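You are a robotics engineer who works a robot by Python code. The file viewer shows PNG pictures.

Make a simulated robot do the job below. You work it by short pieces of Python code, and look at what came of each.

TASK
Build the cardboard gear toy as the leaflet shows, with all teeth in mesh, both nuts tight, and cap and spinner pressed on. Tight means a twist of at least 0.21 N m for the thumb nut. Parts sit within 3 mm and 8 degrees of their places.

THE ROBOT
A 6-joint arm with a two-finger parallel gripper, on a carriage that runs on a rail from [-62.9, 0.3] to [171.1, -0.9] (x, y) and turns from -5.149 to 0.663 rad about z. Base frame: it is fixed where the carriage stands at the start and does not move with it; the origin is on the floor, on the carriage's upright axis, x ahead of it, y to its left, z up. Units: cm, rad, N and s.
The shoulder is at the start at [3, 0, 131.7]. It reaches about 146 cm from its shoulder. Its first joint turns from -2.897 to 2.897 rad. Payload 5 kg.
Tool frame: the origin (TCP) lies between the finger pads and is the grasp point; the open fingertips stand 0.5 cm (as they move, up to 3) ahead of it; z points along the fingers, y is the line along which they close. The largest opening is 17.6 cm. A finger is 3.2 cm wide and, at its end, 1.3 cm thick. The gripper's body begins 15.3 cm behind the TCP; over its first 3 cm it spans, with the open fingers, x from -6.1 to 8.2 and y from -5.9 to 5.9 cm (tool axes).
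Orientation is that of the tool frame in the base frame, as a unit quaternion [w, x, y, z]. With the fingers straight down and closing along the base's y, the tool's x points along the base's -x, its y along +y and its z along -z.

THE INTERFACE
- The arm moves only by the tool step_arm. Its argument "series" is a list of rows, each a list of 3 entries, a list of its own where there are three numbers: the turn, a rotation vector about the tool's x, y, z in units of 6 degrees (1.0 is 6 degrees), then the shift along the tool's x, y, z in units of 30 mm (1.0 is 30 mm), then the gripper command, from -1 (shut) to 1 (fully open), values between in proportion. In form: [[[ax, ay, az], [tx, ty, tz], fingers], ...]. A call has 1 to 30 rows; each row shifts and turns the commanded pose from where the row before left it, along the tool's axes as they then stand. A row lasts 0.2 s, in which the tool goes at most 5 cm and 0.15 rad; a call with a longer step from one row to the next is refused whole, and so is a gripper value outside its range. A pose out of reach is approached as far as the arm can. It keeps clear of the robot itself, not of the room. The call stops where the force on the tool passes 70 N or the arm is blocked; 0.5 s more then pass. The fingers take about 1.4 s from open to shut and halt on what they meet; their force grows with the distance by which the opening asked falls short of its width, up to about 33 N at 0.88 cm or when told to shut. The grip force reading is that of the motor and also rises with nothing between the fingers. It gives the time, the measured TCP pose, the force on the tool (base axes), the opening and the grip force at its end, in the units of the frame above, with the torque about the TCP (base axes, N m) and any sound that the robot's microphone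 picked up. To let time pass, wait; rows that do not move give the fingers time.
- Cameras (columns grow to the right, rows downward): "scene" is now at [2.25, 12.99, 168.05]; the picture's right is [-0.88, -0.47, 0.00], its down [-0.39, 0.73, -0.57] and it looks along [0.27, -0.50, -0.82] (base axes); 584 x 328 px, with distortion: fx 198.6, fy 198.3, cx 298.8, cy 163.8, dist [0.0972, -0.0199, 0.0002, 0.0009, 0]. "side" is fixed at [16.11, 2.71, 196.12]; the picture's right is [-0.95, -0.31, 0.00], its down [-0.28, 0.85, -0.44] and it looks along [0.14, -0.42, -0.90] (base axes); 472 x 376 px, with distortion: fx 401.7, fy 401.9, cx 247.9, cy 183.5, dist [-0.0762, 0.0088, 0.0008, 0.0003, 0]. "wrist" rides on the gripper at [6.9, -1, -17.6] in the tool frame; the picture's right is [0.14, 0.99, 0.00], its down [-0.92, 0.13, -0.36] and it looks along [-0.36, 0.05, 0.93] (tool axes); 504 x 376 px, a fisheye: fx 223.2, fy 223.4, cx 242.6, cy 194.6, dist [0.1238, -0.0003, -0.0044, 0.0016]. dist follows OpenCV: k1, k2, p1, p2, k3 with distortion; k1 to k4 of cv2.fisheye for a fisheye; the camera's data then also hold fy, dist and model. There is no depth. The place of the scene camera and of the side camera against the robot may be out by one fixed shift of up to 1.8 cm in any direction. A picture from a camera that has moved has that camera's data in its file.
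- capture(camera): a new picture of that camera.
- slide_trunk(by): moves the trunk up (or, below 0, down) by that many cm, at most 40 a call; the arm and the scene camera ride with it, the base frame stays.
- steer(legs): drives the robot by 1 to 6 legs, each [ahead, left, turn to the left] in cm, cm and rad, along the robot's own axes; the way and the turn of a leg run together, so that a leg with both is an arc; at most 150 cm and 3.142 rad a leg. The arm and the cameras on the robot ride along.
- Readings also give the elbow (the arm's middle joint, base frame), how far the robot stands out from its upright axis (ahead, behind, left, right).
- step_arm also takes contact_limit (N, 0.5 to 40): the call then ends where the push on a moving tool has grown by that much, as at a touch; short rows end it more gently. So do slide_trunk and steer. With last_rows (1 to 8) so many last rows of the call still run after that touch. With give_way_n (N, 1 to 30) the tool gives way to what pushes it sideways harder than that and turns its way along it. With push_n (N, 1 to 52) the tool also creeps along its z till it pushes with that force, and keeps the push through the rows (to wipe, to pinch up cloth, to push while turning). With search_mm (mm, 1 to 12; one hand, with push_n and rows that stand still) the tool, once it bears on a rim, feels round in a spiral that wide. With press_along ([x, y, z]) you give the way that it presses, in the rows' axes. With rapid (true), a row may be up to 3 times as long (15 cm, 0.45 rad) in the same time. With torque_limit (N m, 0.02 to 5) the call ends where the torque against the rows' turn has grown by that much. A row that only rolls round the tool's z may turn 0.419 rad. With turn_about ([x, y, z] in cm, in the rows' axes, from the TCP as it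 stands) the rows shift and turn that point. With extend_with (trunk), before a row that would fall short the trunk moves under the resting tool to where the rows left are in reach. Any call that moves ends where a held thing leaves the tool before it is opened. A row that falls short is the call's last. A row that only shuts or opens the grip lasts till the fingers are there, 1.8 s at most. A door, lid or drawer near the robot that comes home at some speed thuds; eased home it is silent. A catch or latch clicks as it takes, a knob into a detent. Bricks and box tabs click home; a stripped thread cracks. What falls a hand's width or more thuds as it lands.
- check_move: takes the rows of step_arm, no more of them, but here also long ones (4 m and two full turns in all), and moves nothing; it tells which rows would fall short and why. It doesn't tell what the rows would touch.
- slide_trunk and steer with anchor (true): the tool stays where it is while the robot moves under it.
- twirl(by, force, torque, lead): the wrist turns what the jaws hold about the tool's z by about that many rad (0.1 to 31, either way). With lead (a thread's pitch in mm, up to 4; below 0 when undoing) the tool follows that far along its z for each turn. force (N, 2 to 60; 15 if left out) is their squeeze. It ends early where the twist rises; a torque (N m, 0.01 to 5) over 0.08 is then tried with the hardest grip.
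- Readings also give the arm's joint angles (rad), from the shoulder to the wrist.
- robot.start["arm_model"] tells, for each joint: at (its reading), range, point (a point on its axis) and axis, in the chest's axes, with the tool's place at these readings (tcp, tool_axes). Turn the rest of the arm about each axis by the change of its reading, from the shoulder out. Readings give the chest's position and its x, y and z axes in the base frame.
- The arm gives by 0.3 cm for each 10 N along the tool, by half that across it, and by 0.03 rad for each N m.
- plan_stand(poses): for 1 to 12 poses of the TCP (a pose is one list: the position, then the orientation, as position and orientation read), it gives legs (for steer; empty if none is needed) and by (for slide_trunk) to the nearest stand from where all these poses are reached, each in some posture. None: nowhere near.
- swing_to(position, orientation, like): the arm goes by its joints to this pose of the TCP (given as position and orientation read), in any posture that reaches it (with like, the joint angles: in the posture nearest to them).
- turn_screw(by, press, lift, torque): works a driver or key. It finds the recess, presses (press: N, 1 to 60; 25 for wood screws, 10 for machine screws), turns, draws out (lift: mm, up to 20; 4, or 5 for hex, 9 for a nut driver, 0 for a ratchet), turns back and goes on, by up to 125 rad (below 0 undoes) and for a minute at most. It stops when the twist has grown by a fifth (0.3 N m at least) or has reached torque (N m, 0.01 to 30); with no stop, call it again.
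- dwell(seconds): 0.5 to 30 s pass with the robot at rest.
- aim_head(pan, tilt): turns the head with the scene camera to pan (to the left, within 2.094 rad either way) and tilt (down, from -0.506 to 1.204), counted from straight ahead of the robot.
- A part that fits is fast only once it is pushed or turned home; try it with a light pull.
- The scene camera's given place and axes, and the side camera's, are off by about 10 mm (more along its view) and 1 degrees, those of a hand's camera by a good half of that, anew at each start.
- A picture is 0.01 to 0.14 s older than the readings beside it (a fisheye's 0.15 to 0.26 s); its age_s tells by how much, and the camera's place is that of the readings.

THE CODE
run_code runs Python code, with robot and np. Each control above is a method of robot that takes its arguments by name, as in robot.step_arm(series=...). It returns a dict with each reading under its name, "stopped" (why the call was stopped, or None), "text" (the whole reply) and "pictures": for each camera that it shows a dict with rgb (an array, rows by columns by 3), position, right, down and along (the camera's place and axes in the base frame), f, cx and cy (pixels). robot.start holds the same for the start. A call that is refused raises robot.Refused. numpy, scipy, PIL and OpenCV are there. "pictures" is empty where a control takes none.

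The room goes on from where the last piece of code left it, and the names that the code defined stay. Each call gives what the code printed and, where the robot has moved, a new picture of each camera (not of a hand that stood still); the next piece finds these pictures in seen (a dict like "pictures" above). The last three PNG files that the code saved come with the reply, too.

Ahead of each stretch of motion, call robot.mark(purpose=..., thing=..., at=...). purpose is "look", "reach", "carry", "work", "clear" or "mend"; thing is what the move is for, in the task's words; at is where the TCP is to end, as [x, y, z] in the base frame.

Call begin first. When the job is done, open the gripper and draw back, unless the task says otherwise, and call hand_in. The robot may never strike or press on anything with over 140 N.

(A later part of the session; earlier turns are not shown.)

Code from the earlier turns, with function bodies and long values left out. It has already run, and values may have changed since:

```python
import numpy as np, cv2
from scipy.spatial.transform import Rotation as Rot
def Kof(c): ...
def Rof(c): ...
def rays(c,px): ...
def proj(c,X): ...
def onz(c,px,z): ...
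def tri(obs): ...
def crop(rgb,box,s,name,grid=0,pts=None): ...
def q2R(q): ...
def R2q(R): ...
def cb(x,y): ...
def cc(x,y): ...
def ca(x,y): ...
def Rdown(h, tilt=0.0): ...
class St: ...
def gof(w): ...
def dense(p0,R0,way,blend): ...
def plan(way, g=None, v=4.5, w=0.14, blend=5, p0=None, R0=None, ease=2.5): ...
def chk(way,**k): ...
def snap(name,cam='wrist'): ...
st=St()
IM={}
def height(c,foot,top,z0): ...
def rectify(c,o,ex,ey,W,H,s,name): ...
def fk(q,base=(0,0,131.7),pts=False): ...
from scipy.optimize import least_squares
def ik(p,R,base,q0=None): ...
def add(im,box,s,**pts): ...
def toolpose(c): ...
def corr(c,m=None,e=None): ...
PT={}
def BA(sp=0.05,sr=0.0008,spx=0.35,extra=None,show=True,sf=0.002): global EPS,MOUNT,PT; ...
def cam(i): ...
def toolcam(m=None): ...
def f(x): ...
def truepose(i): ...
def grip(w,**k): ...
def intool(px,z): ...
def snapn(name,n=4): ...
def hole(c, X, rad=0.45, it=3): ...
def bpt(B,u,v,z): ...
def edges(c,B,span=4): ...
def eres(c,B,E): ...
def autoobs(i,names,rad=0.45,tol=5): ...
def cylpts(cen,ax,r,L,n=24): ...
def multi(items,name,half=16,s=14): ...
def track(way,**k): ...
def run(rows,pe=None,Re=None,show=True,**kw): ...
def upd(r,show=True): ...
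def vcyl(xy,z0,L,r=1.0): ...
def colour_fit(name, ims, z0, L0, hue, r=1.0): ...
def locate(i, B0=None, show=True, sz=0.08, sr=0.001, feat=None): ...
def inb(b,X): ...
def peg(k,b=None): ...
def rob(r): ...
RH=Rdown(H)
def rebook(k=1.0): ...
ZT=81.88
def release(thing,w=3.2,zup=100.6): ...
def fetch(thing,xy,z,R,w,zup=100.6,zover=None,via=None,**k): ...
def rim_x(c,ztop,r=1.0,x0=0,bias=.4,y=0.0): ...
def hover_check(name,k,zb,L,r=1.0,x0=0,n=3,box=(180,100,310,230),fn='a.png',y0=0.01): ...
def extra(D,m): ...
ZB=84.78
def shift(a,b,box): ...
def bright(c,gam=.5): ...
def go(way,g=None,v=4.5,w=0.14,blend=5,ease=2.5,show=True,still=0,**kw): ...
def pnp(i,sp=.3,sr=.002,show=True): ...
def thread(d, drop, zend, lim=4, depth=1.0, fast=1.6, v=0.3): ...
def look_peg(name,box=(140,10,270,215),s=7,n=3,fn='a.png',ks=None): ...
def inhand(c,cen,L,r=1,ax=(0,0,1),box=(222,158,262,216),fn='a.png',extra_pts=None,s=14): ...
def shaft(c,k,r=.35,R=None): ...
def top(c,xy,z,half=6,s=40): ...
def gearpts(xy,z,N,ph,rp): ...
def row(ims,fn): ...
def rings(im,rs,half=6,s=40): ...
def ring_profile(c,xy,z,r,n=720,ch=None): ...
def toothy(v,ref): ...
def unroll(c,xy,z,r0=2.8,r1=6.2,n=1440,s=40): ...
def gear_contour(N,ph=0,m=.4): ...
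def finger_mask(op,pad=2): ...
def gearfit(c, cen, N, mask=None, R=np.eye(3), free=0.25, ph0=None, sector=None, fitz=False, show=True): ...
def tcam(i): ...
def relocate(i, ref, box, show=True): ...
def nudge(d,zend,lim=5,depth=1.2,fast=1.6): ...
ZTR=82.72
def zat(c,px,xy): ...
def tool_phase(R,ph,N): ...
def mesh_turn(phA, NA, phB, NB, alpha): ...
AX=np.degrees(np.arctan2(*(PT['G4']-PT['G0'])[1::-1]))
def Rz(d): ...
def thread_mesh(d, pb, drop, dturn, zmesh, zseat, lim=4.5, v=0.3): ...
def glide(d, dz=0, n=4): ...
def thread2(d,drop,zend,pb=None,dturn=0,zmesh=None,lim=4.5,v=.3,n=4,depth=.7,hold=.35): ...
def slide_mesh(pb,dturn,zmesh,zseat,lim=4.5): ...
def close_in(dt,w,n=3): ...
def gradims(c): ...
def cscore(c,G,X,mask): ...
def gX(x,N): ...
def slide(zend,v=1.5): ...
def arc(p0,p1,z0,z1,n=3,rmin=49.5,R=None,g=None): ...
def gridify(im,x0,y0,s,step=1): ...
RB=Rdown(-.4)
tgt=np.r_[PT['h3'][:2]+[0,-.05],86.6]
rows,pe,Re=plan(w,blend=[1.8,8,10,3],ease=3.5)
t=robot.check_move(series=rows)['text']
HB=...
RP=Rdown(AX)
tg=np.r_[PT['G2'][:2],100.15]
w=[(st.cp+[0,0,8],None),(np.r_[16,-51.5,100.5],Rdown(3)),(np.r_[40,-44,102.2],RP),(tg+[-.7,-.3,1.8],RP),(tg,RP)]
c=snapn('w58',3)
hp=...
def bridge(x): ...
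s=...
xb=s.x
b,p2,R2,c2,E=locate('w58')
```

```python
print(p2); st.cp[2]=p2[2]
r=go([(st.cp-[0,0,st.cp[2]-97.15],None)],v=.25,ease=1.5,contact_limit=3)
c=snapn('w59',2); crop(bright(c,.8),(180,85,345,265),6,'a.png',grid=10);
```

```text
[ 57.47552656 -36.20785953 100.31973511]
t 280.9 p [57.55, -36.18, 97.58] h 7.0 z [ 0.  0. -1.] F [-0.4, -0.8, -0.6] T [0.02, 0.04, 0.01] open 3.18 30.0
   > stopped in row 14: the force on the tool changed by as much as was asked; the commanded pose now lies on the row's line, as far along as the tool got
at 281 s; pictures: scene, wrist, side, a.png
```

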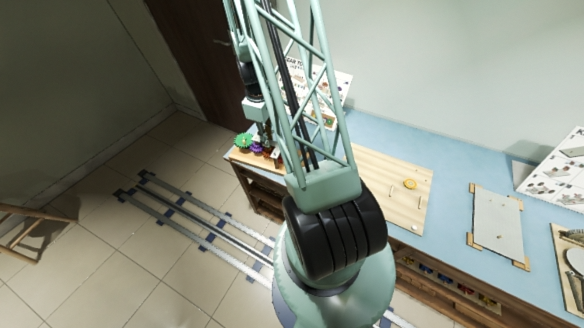

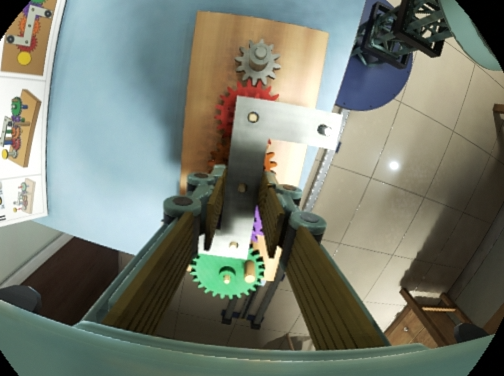

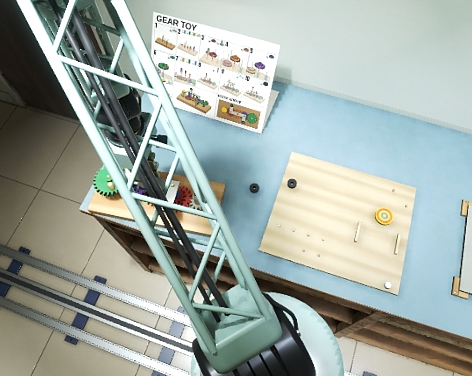

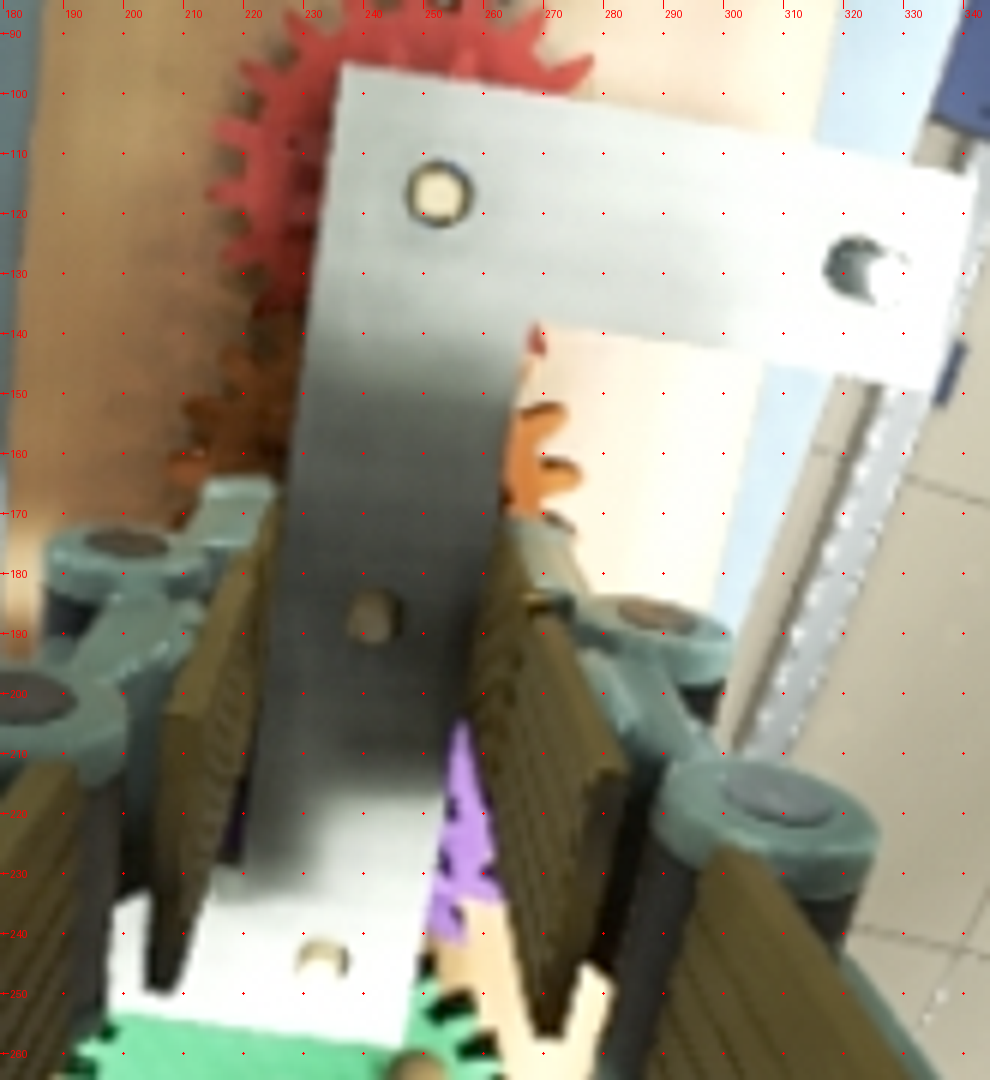

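```python
release('bridge',4.4)
c=snapn('w60',2); print(shift(IM['w59'],c,(235,95,335,140)))
st.cp=st.cp+[-.05,.05,.1]
fetch('thumb nut',PT['nut1'],85.3,RH,4.0,zup=100.8,via=[((40,-46.5,99),Rdown(-20),gof(4.0))],zover=93,ease=3.5,still=2)
c=snapn('w61',2); zb=st.p[2]-ZT
crop(bright(c,.7),(205,155,285,220),9,'a.png',grid=10,pts=proj(toolcam(),cylpts([0,0,zb-.65],[0,0,1],1.3,1.3)));
```

```text
t 281.7 p [57.53, -36.17, 97.58] h 7.0 z [ 0.  0. -1.] F [0.4, 0.5, -0.3] T [0.03, -0.01, -0.01] open 4.43 0.1
   > mean force: [-0.05, -0.11, -0.09]
(array([ 0.01, -0.01], dtype=float32), 0.997)
t 284.9 p [31.11, -49.07, 85.32] h -33.2 z [ 0.001 -0.004 -1.   ] F [-0.7, 1.4, -0.3] T [-0.01, 0.03, -0.01] open 4.03 0.0
   > mean force: [0.04, -0.07, 0.11]
   err [-0.1  -0.01  0.02] [-0.25 -0.04 -0.24]
at 285 s; pictures: scene, wrist, side, a.png
```

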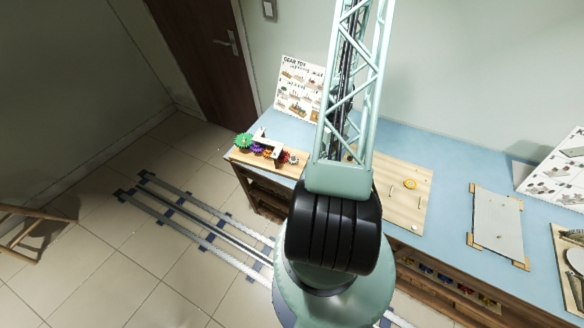

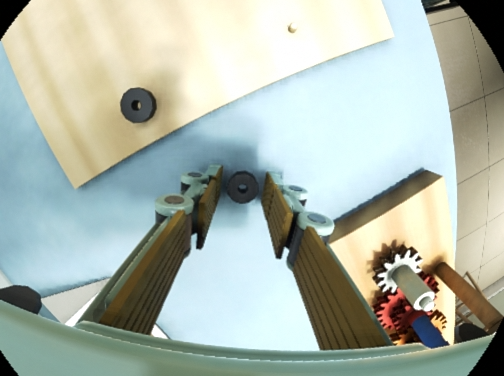

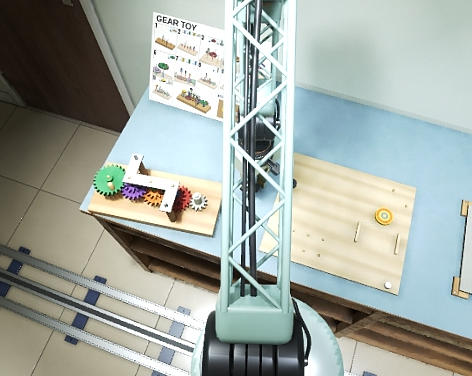

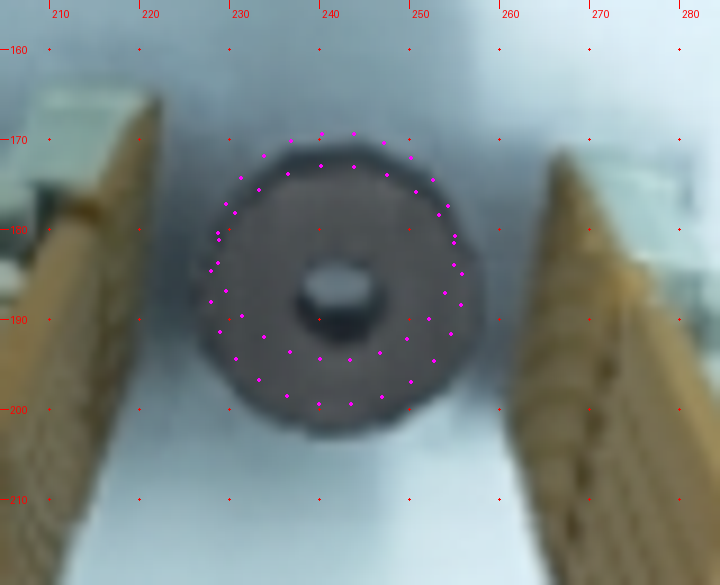

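```python
o_=intool((242.2,188.0),zb-1.25); print(o_)
close_in([o_[0],o_[1]-.02,.05],2.2); zb=st.p[2]-ZT; print(zb)
zb=3.4
tg=PT['Pb']+[0,0,zb+.9]
robot.mark(purpose='carry',thing='thumb nut',at=[tg[0],tg[1],tg[2]-1.2])
go([(st.cp+[0,0,13],None),(tg+[-5,-2,1.6],RH),(tg,RH)],blend=[8,3],ease=3.5,still=4)
c=snapn('w62',3); print(st.r['joint angles'])
crop(bright(c,.8),(195,25,335,215),7,'a.png',grid=10,pts=proj(toolcam(),cylpts([0,0,zb-.62],[0,0,1],1.48,1.25)));
```

```text
[-0.16129193  0.056161    2.19      ]
t 286.8 p [31.26, -49.36, 85.23] h -33.2 z [ 0.001 -0.004 -1.   ] F [-0.3, 0.5, 0.4] T [0.02, 0.01, 0.0] open 2.87 19.4
   > mean force: [-0.19, -0.08, 0.3]
   err [-0.1  -0.24 -0.02] [-0.25 -0.04 -0.24]
3.3500000000000085
t 290.6 p [64.62, -41.73, 100.81] h -33.1 z [-0.002 -0.001 -1.   ] F [0.7, -0.3, 0.5] T [0.02, -0.01, -0.01] open 2.87 19.4
   > mean force: [0.26, -0.04, -0.03]
   err [-0.09 -0.11 -0.19] [-0.08  0.14 -0.13]
[0.698, 0.716, 0.0, 2.131, -0.009, 0.297, -0.12]
at 291 s; pictures: scene, wrist, side, a.png
```

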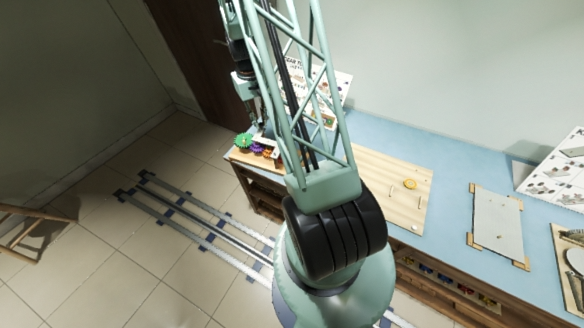

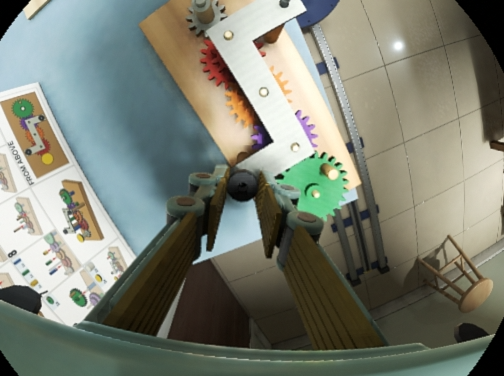

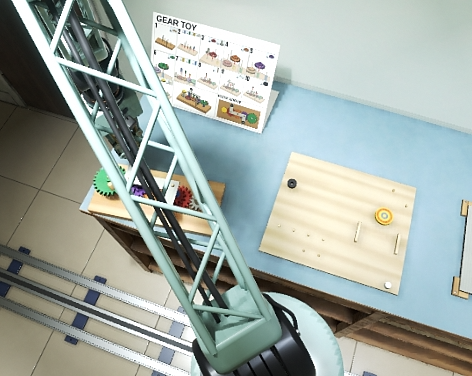

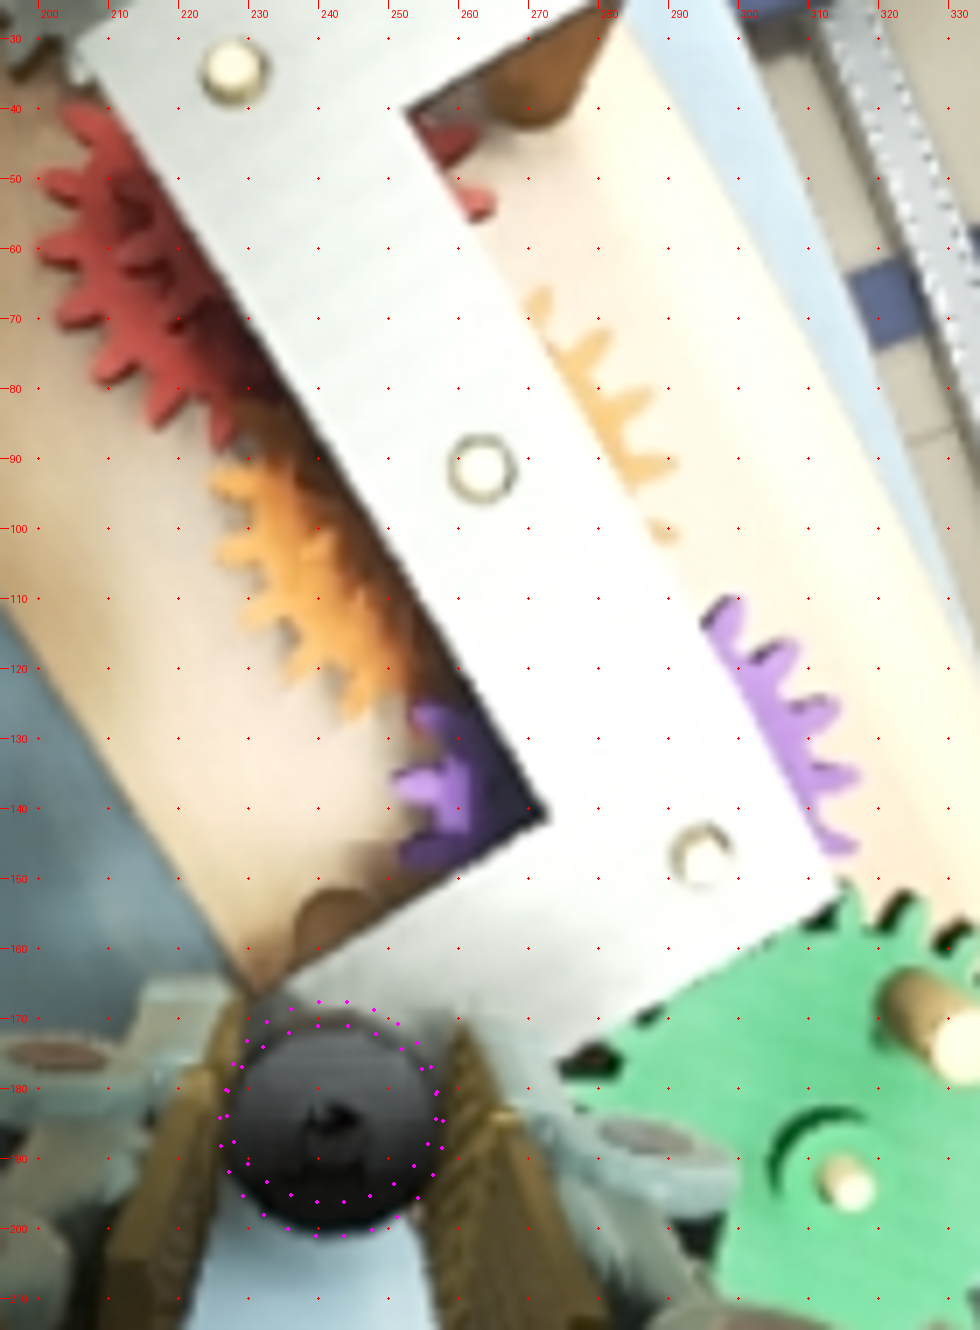

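```python
add('w62',(195,25),7,G1=(231,68),G2=(482,468),G3=(707,861),G4=(852,1190))
p,R=pnp('w62'); pt=R.T@(PT['Pb']-p); print(p,pt); zb=3.35
b,p2,R2,c2,E=locate('w62'); pe_=R2.T@(peg('Pb',b)-p2); print(pe_)
st.cp=p.copy()
dt=(pt[:2]*2+pe_[:2])/3-[-.03,0.03]; print(dt)
r=thread2(R@np.r_[dt*.85,0],pt[2]-zb,None,n=4,depth=1.0,lim=3,v=.15)
c=snapn('w63',2); p,R=relocate('w63','w62',None); print(p,R.T@(PT['Pb']-p))
crop(bright(c,.6),(215,160,270,210),11,'a.png',pts=proj(toolcam(),cylpts([0,0,zb-.62],[0,0,1],1.45,1.25)));
```

```text
w62 eps [ 0.04 -0.18  0.04] [ 0.02 -0.02 -0.02] {'G1': [0.2, -0.2], 'G2': [-0.1, 0.1], 'G3': [-0.5, 0.0], 'G4': [0.4, 0.1]}
[ 64.56698183 -41.74163911 100.94117981] [-0.07291277  0.18910703  4.23790333]
w62 [3, 8, 12, 66] B [ 58.15 -36.04] 0.1179 dz -0.04 [-0. -0.] mad 0.06
[-0.1096642   0.07592477  4.15927399]
[-0.05516324  0.12137961]
t 294.1 p [64.83, -41.75, 99.1] h -33.1 z [-0.002 -0.001 -1.   ] F [-0.1, 0.2, -0.3] T [0.0, -0.01, -0.03] open 2.87 18.8
   > stopped in row 15: the force on the tool changed by as much as was asked; the commanded pose now lies on the row's line, as far along as the tool got
w63 eps [-0.09 -0.19 -0.02] [ 0.01  0.03 -0.04] {'G1': [0.2, -0.1], 'G3': [-0.4, 0.3], 'G4': [0.2, -0.2]}
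[ 64.7270039  -41.73142661  99.26947472] [0.06442566 0.08499822 2.56705113]
at 294 s; pictures: scene, wrist, side, a.png
```

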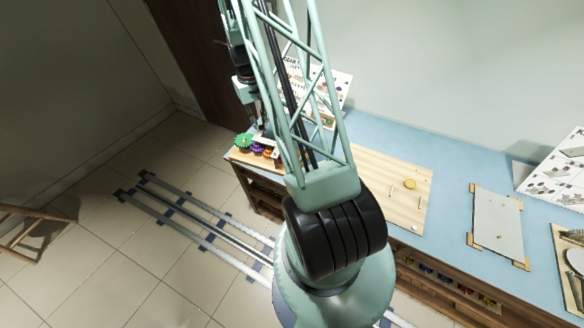

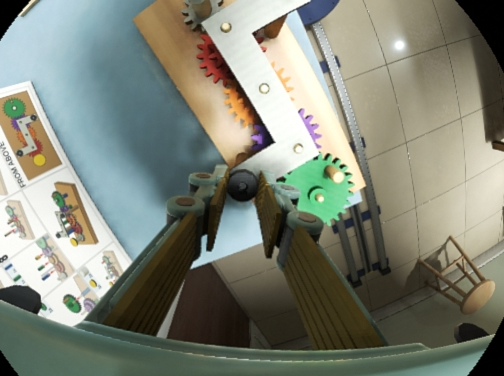

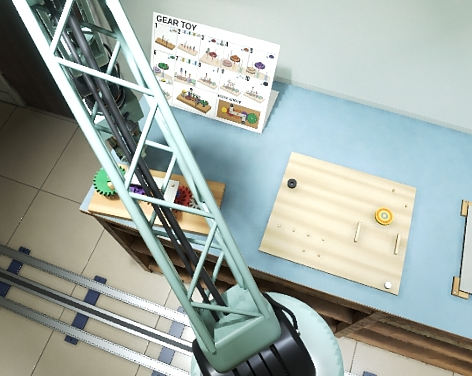

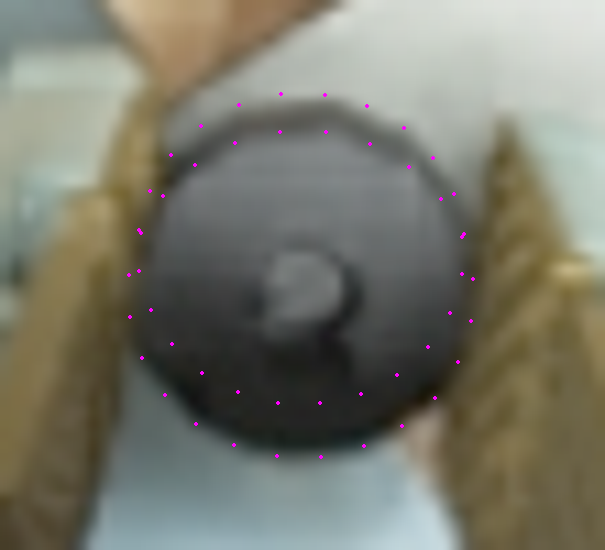

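```python
robot.mark(purpose='work',thing='thumb nut',at=[64.7,-41.7,98.7])
r=robot.twirl(by=12.6,force=15,torque=0.28,lead=1.5); upd(r); print(r['joint angles']); st.cp=st.p.copy(); st.cR=st.R.copy(); st.g=gof(r['opening'])
c=snapn('w64',3)
crop(bright(c,.6),(205,150,280,220),10,'a.png',grid=10,pts=proj(corr(c),[PT['Pb']]));
```

```text
t 339.1 p [64.77, -41.74, 99.06] h -35.6 z [ 0.001 -0.009 -1.   ] F [0.1, -0.2, -0.1] T [0.03, 0.01, 0.0] open 4.26 0.0
   > mean force: [0.09, -0.09, -0.09]
   > fingers rolled: 12.601
   > strokes: 6
[0.693, 0.742, 0.0, 2.136, -0.026, 0.255, -0.056]
at 339 s; pictures: scene, wrist, side, a.png
```

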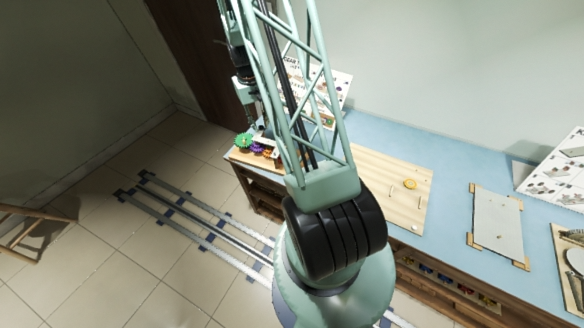

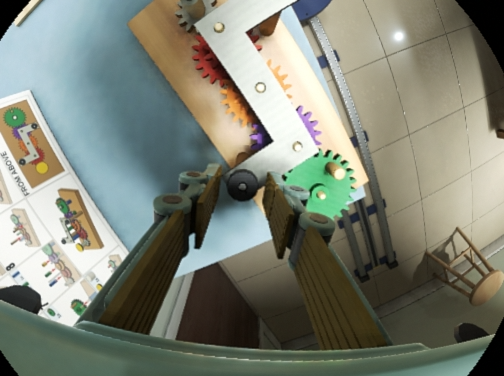

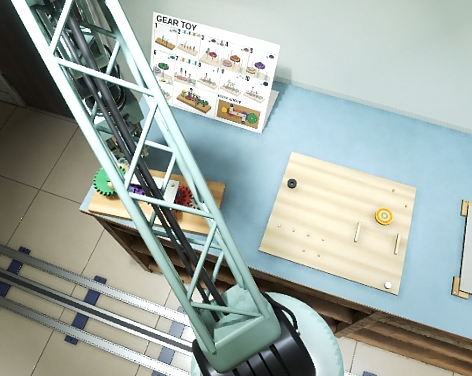

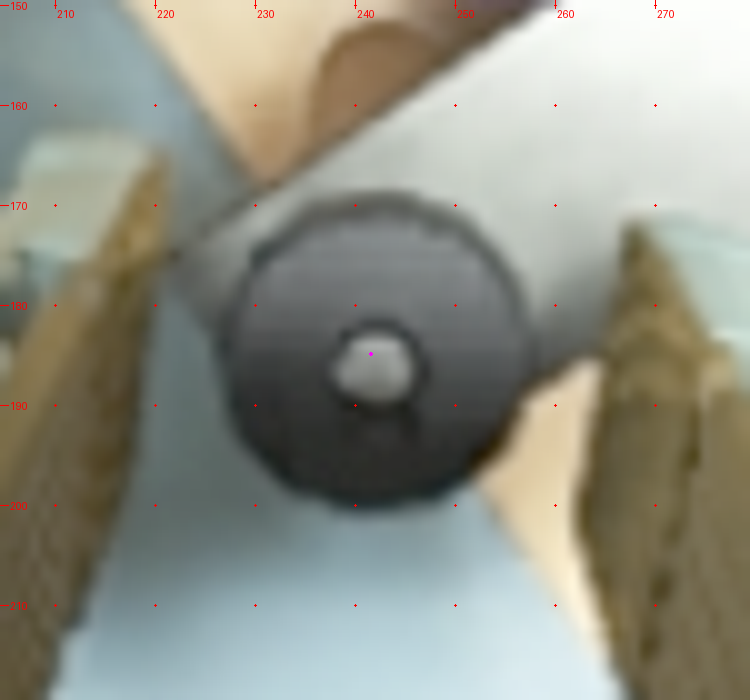

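```python
r=robot.twirl(by=14,force=15,torque=0.28,lead=1.5); upd(r); print(r['joint angles']); st.cp=st.p.copy(); st.cR=st.R.copy(); st.g=gof(r['opening'])
c=snapn('w65',3)
crop(bright(c,.6),(205,150,280,220),10,'a.png',grid=10,pts=proj(corr(c),[PT['Pb']]));
```

```text
t 392.8 p [64.7, -41.88, 98.62] h -30.5 z [-0.005 -0.011 -1.   ] F [0.3, 0.0, -0.3] T [-0.01, -0.03, -0.02] open 4.26 0.1
   > mean force: [-0.11, 0.36, -0.08]
   > fingers rolled: 12.392
   > strokes: 7
   > stopped: the twist at the wrist rose to the torque asked for
[0.691, 0.749, 0.0, 2.133, -0.056, 0.255, -0.113]
at 393 s; pictures: scene, wrist, side, a.png
```

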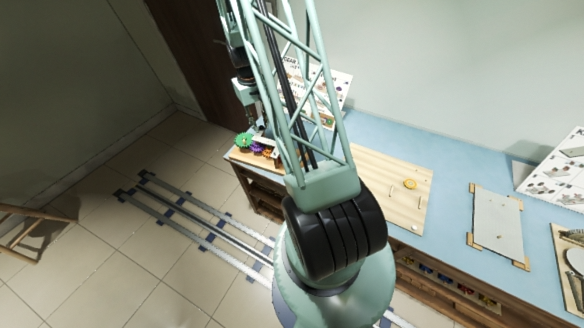

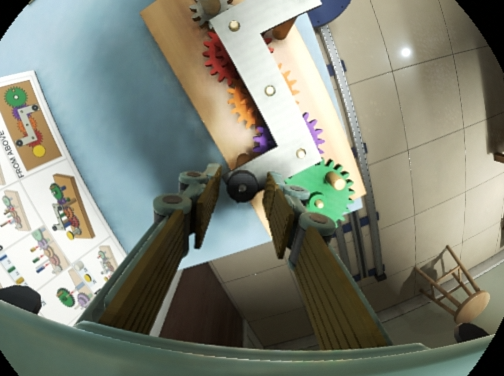

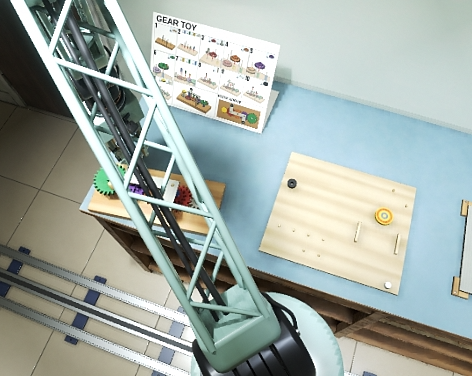

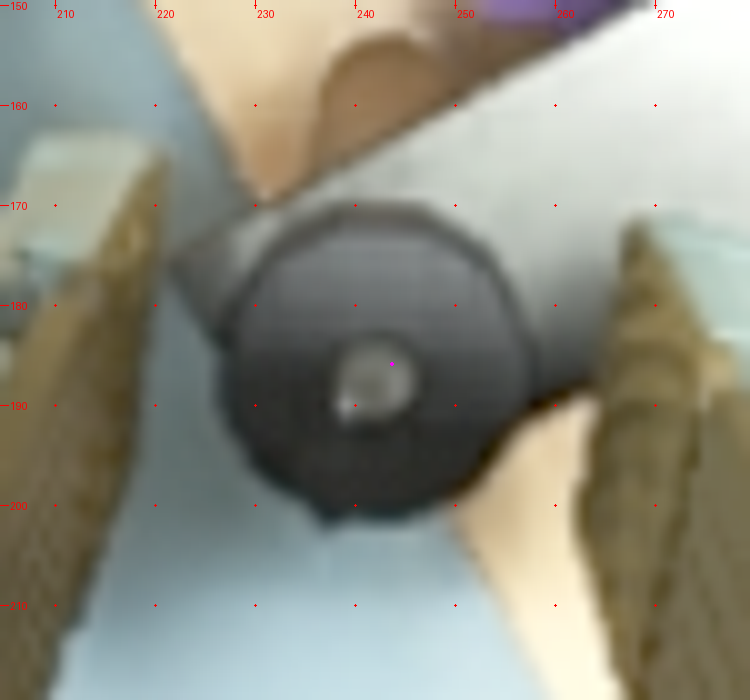

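```python
robot.mark(purpose='clear',thing='thumb nut',at=[st.cp[0],st.cp[1],102])
fetch('thumb nut',PT['nut2'],86.1,RH,4.0,zup=100.8,via=[((42,-49,100),RH,gof(4.0))],zover=94,ease=3.5,still=2)
c=snapn('w66',2); zb=st.p[2]-ZTR; print(st.r['joint angles'])
crop(bright(c,.7),(205,155,285,220),9,'a.png',grid=10,pts=proj(toolcam(),cylpts([0,0,zb-.62],[0,0,1],1.45,1.25)));
```

```text
t 396.9 p [20.45, -53.68, 86.35] h -32.9 z [-0.001 -0.004 -1.   ] F [0.2, -0.1, 0.3] T [-0.06, -0.04, 0.02] open 4.08 0.0
   > mean force: [0.36, -0.22, -0.12]
   err [-0.07  0.14  0.25] [-0.22  0.07  0.12]
[1.478, 0.934, 0.0, 2.33, 0.019, -0.124, -0.934]
at 397 s; pictures: scene, wrist, side, a.png
```

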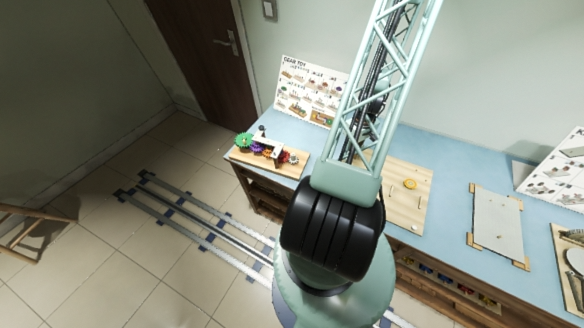

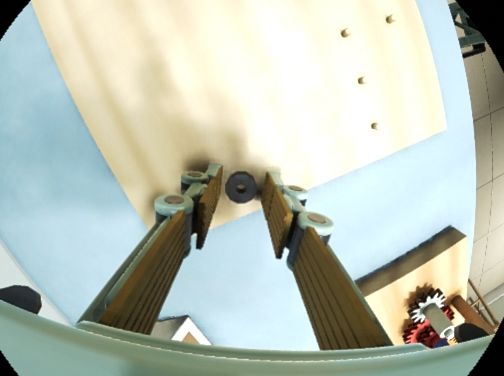

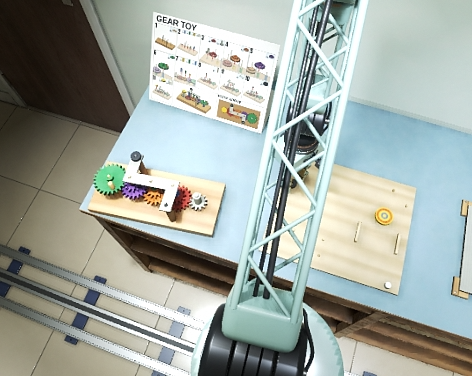

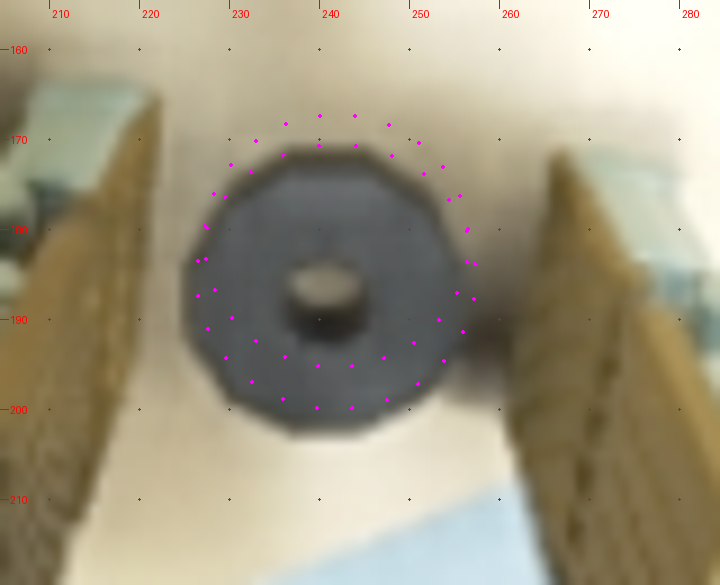

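```python
o_=intool((240.7,188.2),2.25); print(o_); st.cp=st.cp+[0,.08,.15]
close_in([o_[0],o_[1]-.02,.12],2.2); print(st.p[2]-ZTR); zb=3.42
tg=PT['Pa']+[0,0,zb+.9]
robot.mark(purpose='carry',thing='thumb nut',at=[tg[0],tg[1],tg[2]-1.7])
w=[(st.cp+[0,0,11],None),(np.r_[40.5,-42,102.3],RH),(tg+[-.3,-.7,1.5],RH),(tg,RH)]
rows,pe,Re=plan(w,blend=[7,8,1.3],ease=3.5); t=robot.check_move(series=rows)['text']; print(t)
if t.startswith('every'):
    go(w,blend=[7,8,1.3],ease=3.5,still=4)
    c=snapn('w67',3); print(st.r['joint angles'])
    crop(bright(c,.8),(150,125,290,310),7,'a.png',grid=10,pts=proj(toolcam(),cylpts([0,0,zb-.62],[0,0,1],1.45,1.25)));
```

```text
[-0.22153259 -0.07651715  2.25      ]
t 398.4 p [20.55, -54.0, 86.24] h -32.9 z [-0.002  0.001 -1.   ] F [-0.2, -0.2, 0.2] T [-0.02, -0.02, -0.01] open 2.88 21.0
   > mean force: [0.02, -0.09, 0.72]
   err [-0.1  -0.06  0.11] [0.03 0.11 0.12]
3.519999999999996
every row is in reach
t 402.3 p [50.4, -30.91, 100.85] h -32.9 z [ 0.  0. -1.] F [1.2, -0.3, 0.0] T [0.04, -0.02, 0.0] open 2.88 21.4
   > mean force: [0.02, 0.06, -0.15]
   err [-0.09 -0.06 -0.18] [0.   0.   0.12]
[0.721, 0.635, 0.0, 2.517, -0.002, -0.01, -0.155]
at 402 s; pictures: scene, wrist, side, a.png
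```

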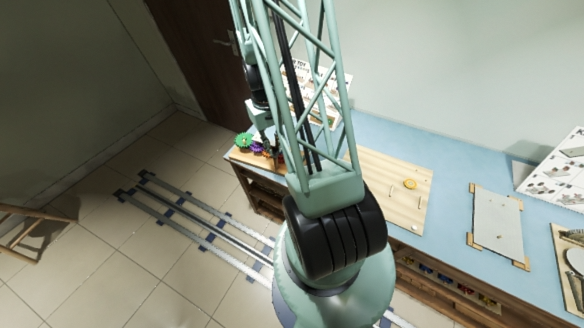

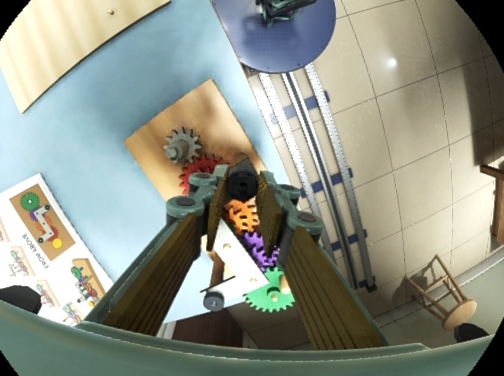

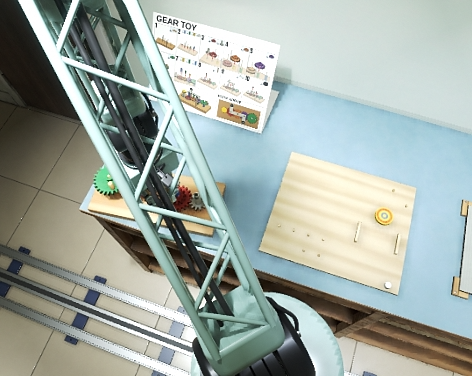

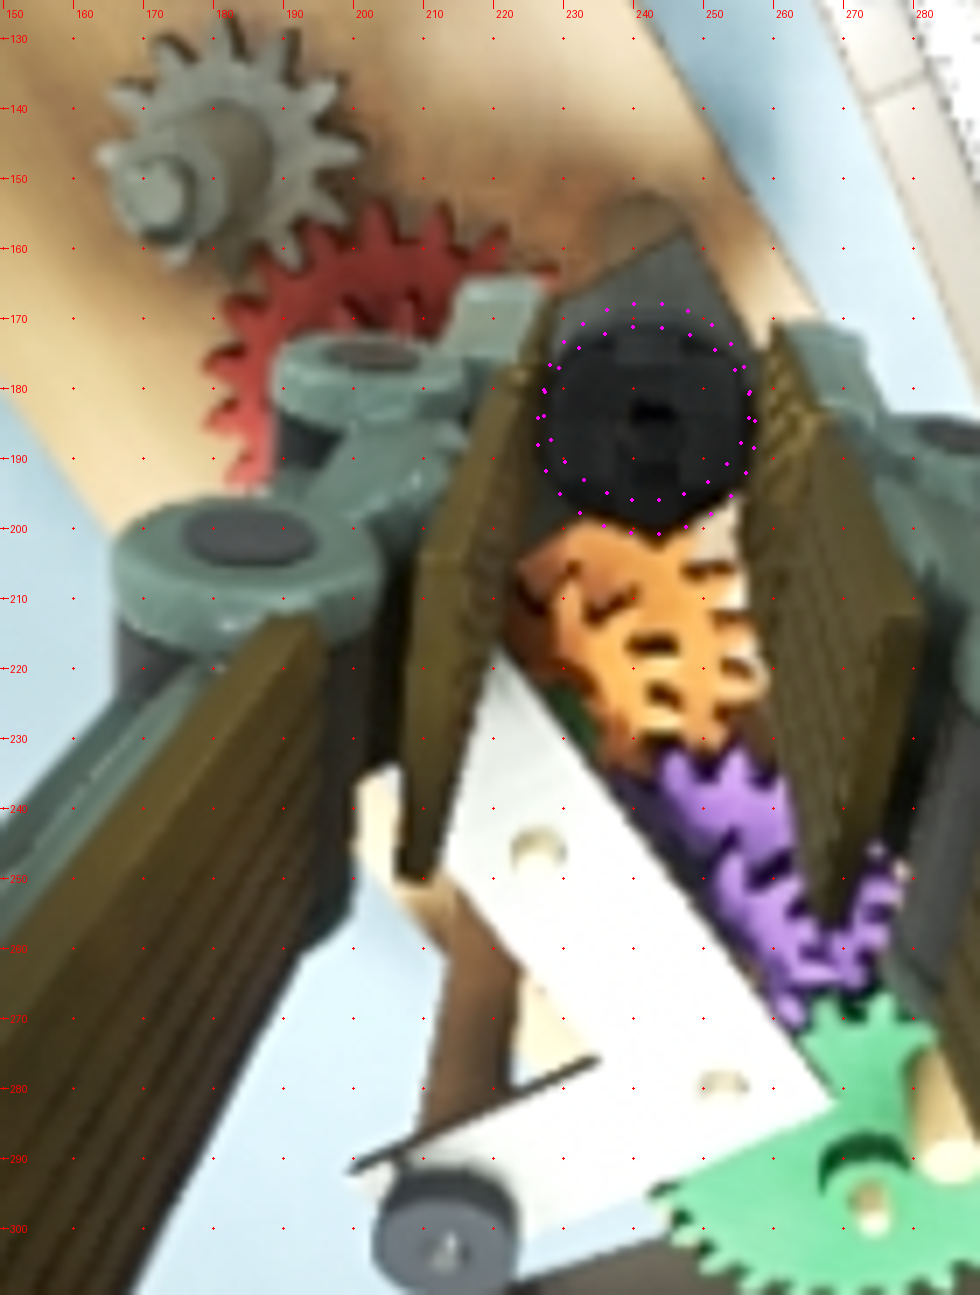

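```python
r=robot.slide_trunk(by=6,anchor=True); upd(r); print(r['joint angles'],r['chest position']); BASE=np.array(r['chest position']); st.cp=st.p.copy(); st.cR=st.R.copy()
r=robot.dwell(seconds=.5); upd(r)
c=snapn('w68',4); b,p2,R2,c2,E=locate('w68'); pe_=R2.T@(peg('Pa',b)-p2); print(pe_)
crop(bright(c,.8),(150,125,290,310),7,'a.png',grid=10,pts=proj(toolcam(),cylpts([0,0,zb-.62],[0,0,1],1.45,1.25)));
```

```text
t 408.0 p [50.32, -30.83, 100.94] h -32.9 z [ 0.    -0.006 -1.   ] F [0.4, 0.5, -0.6] T [0.01, -0.01, -0.02] open 2.88 21.3
[0.717, 0.766, 0.0, 2.519, 0.026, -0.147, -0.18] [12.9, -0.04, 137.85]
t 408.5 p [50.32, -30.83, 100.95] h -32.9 z [ 0.001 -0.004 -1.   ] F [-0.8, -0.4, 0.1] T [-0.01, 0.0, 0.01] open 2.88 21.0
   > mean force: [-0.27, -0.1, -0.56]
w68 [0, 39, 41, 38] B [ 58.3  -36.23] 0.1136 dz 0.01 [-0. -0.] mad 0.06
[-0.24596121 -0.00857793  4.2893839 ]
at 409 s; pictures: scene, wrist, side, a.png
```

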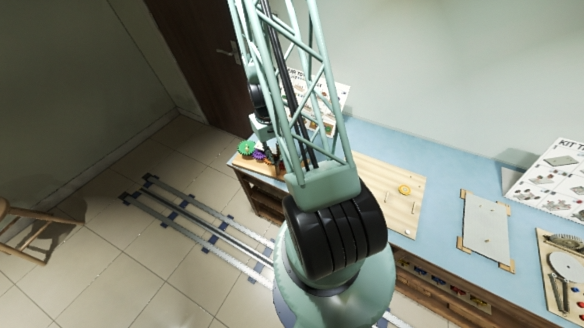

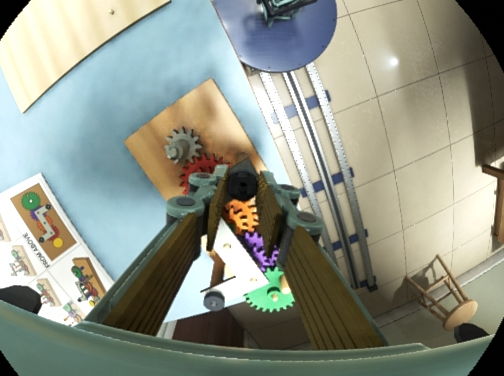

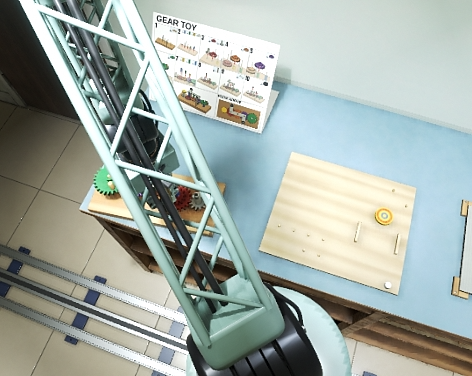

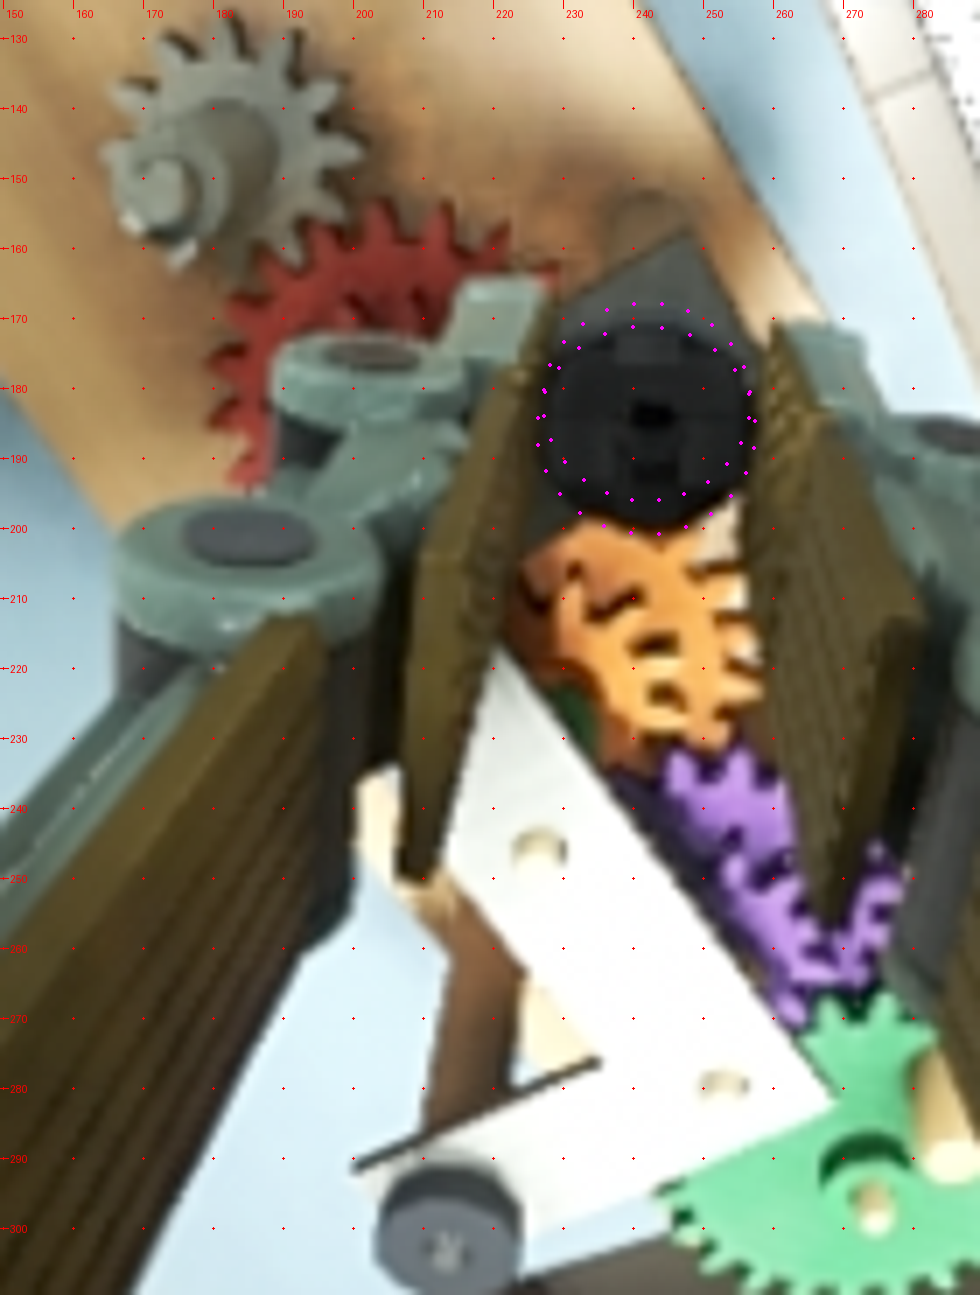

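```python
add('w68',(150,125),7,stub=(154,197),G2=(539,861),G3=(725,1096),G4=(876,1222),Pb=(447,1254))
p,R=pnp('w68'); pt=R.T@(PT['Pa']-p); print(p,pt); zb=3.47
st.cp=p.copy()
dt=(pt[:2]*2+pe_[:2])/3-[0,0.03]; print(dt)
r=thread2(R@np.r_[dt*.85,0],pt[2]-zb,None,n=4,depth=1.0,lim=3,v=.15)
c=snapn('w69',3); p,R=relocate('w69','w68',None); print(p,R.T@(PT['Pa']-p))
crop(bright(c,.45),(215,160,270,210),11,'a.png',pts=proj(toolcam(),cylpts([0,0,zb-.62],[0,0,1],1.45,1.25)));
```

```text
w68 eps [-0.14  0.04  0.03] [0.06 0.06 0.04] {'stub': [0.2, -0.3], 'G2': [-0.5, 0.4], 'G3': [-0.5, 0.6], 'G4': [0.5, -0.7], 'Pb': [0.4, -0.1]}
[ 50.27880655 -30.70844349 100.99937866] [-0.24616795  0.01569809  4.29467272]
[-0.24609904 -0.02239392]
t 410.9 p [50.57, -30.95, 100.07] h -32.9 z [ 0.001 -0.004 -1.   ] F [0.5, -0.2, 0.2] T [0.04, -0.01, -0.03] open 2.88 21.4
   > stopped in row 9: the force on the tool changed by as much as was asked; the commanded pose now lies on the row's line, as far along as the tool got
w69 eps [-0.13  0.05  0.08] [0.03 0.04 0.16] {'G2': [-0.4, -0.0], 'G3': [-0.3, 0.6], 'G4': [0.8, -0.7]}
[ 50.49366061 -30.90034301 100.20527172] [0.03061129 0.05031197 3.50008825]
at 411 s; pictures: scene, wrist, side, a.png
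```

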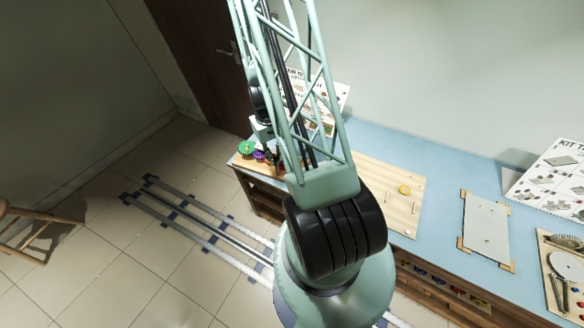

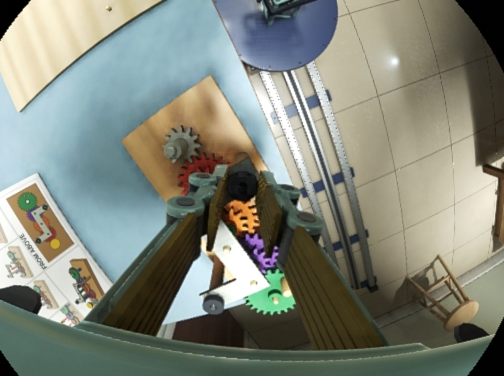

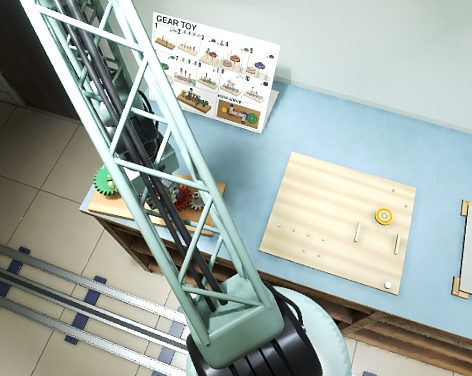

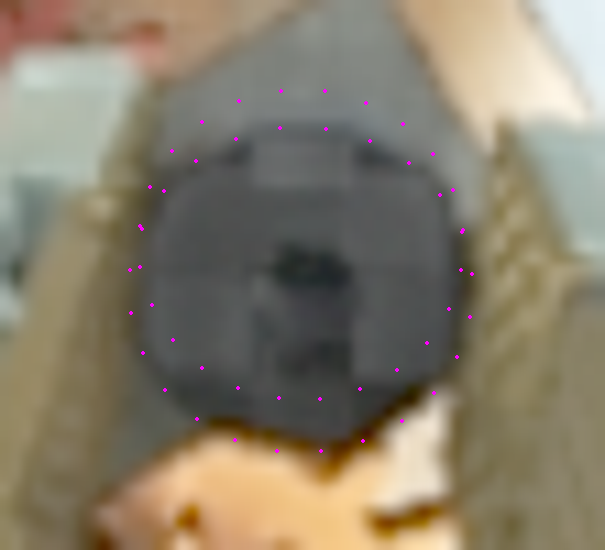

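```python
import inspect
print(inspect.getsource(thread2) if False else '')
import subprocess
print(subprocess.run('ls /workdir/runs/start0 | tail -50',shell=True,capture_output=True,text=True).stdout)
print(st.p,st.cp,st.g)
```

```text
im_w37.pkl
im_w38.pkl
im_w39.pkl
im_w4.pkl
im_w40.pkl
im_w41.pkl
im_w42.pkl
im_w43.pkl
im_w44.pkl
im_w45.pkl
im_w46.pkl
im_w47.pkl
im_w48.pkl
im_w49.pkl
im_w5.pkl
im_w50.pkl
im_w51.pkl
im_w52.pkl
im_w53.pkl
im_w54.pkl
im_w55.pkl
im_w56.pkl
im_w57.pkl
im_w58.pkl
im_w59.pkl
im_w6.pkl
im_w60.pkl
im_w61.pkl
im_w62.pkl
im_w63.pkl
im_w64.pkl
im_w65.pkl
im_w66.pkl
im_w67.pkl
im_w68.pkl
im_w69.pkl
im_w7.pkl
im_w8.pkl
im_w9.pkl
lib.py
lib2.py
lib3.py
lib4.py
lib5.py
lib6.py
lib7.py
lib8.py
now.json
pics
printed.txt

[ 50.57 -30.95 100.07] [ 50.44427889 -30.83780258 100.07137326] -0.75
at 411 s; pictures: none, as the robot has not moved
```

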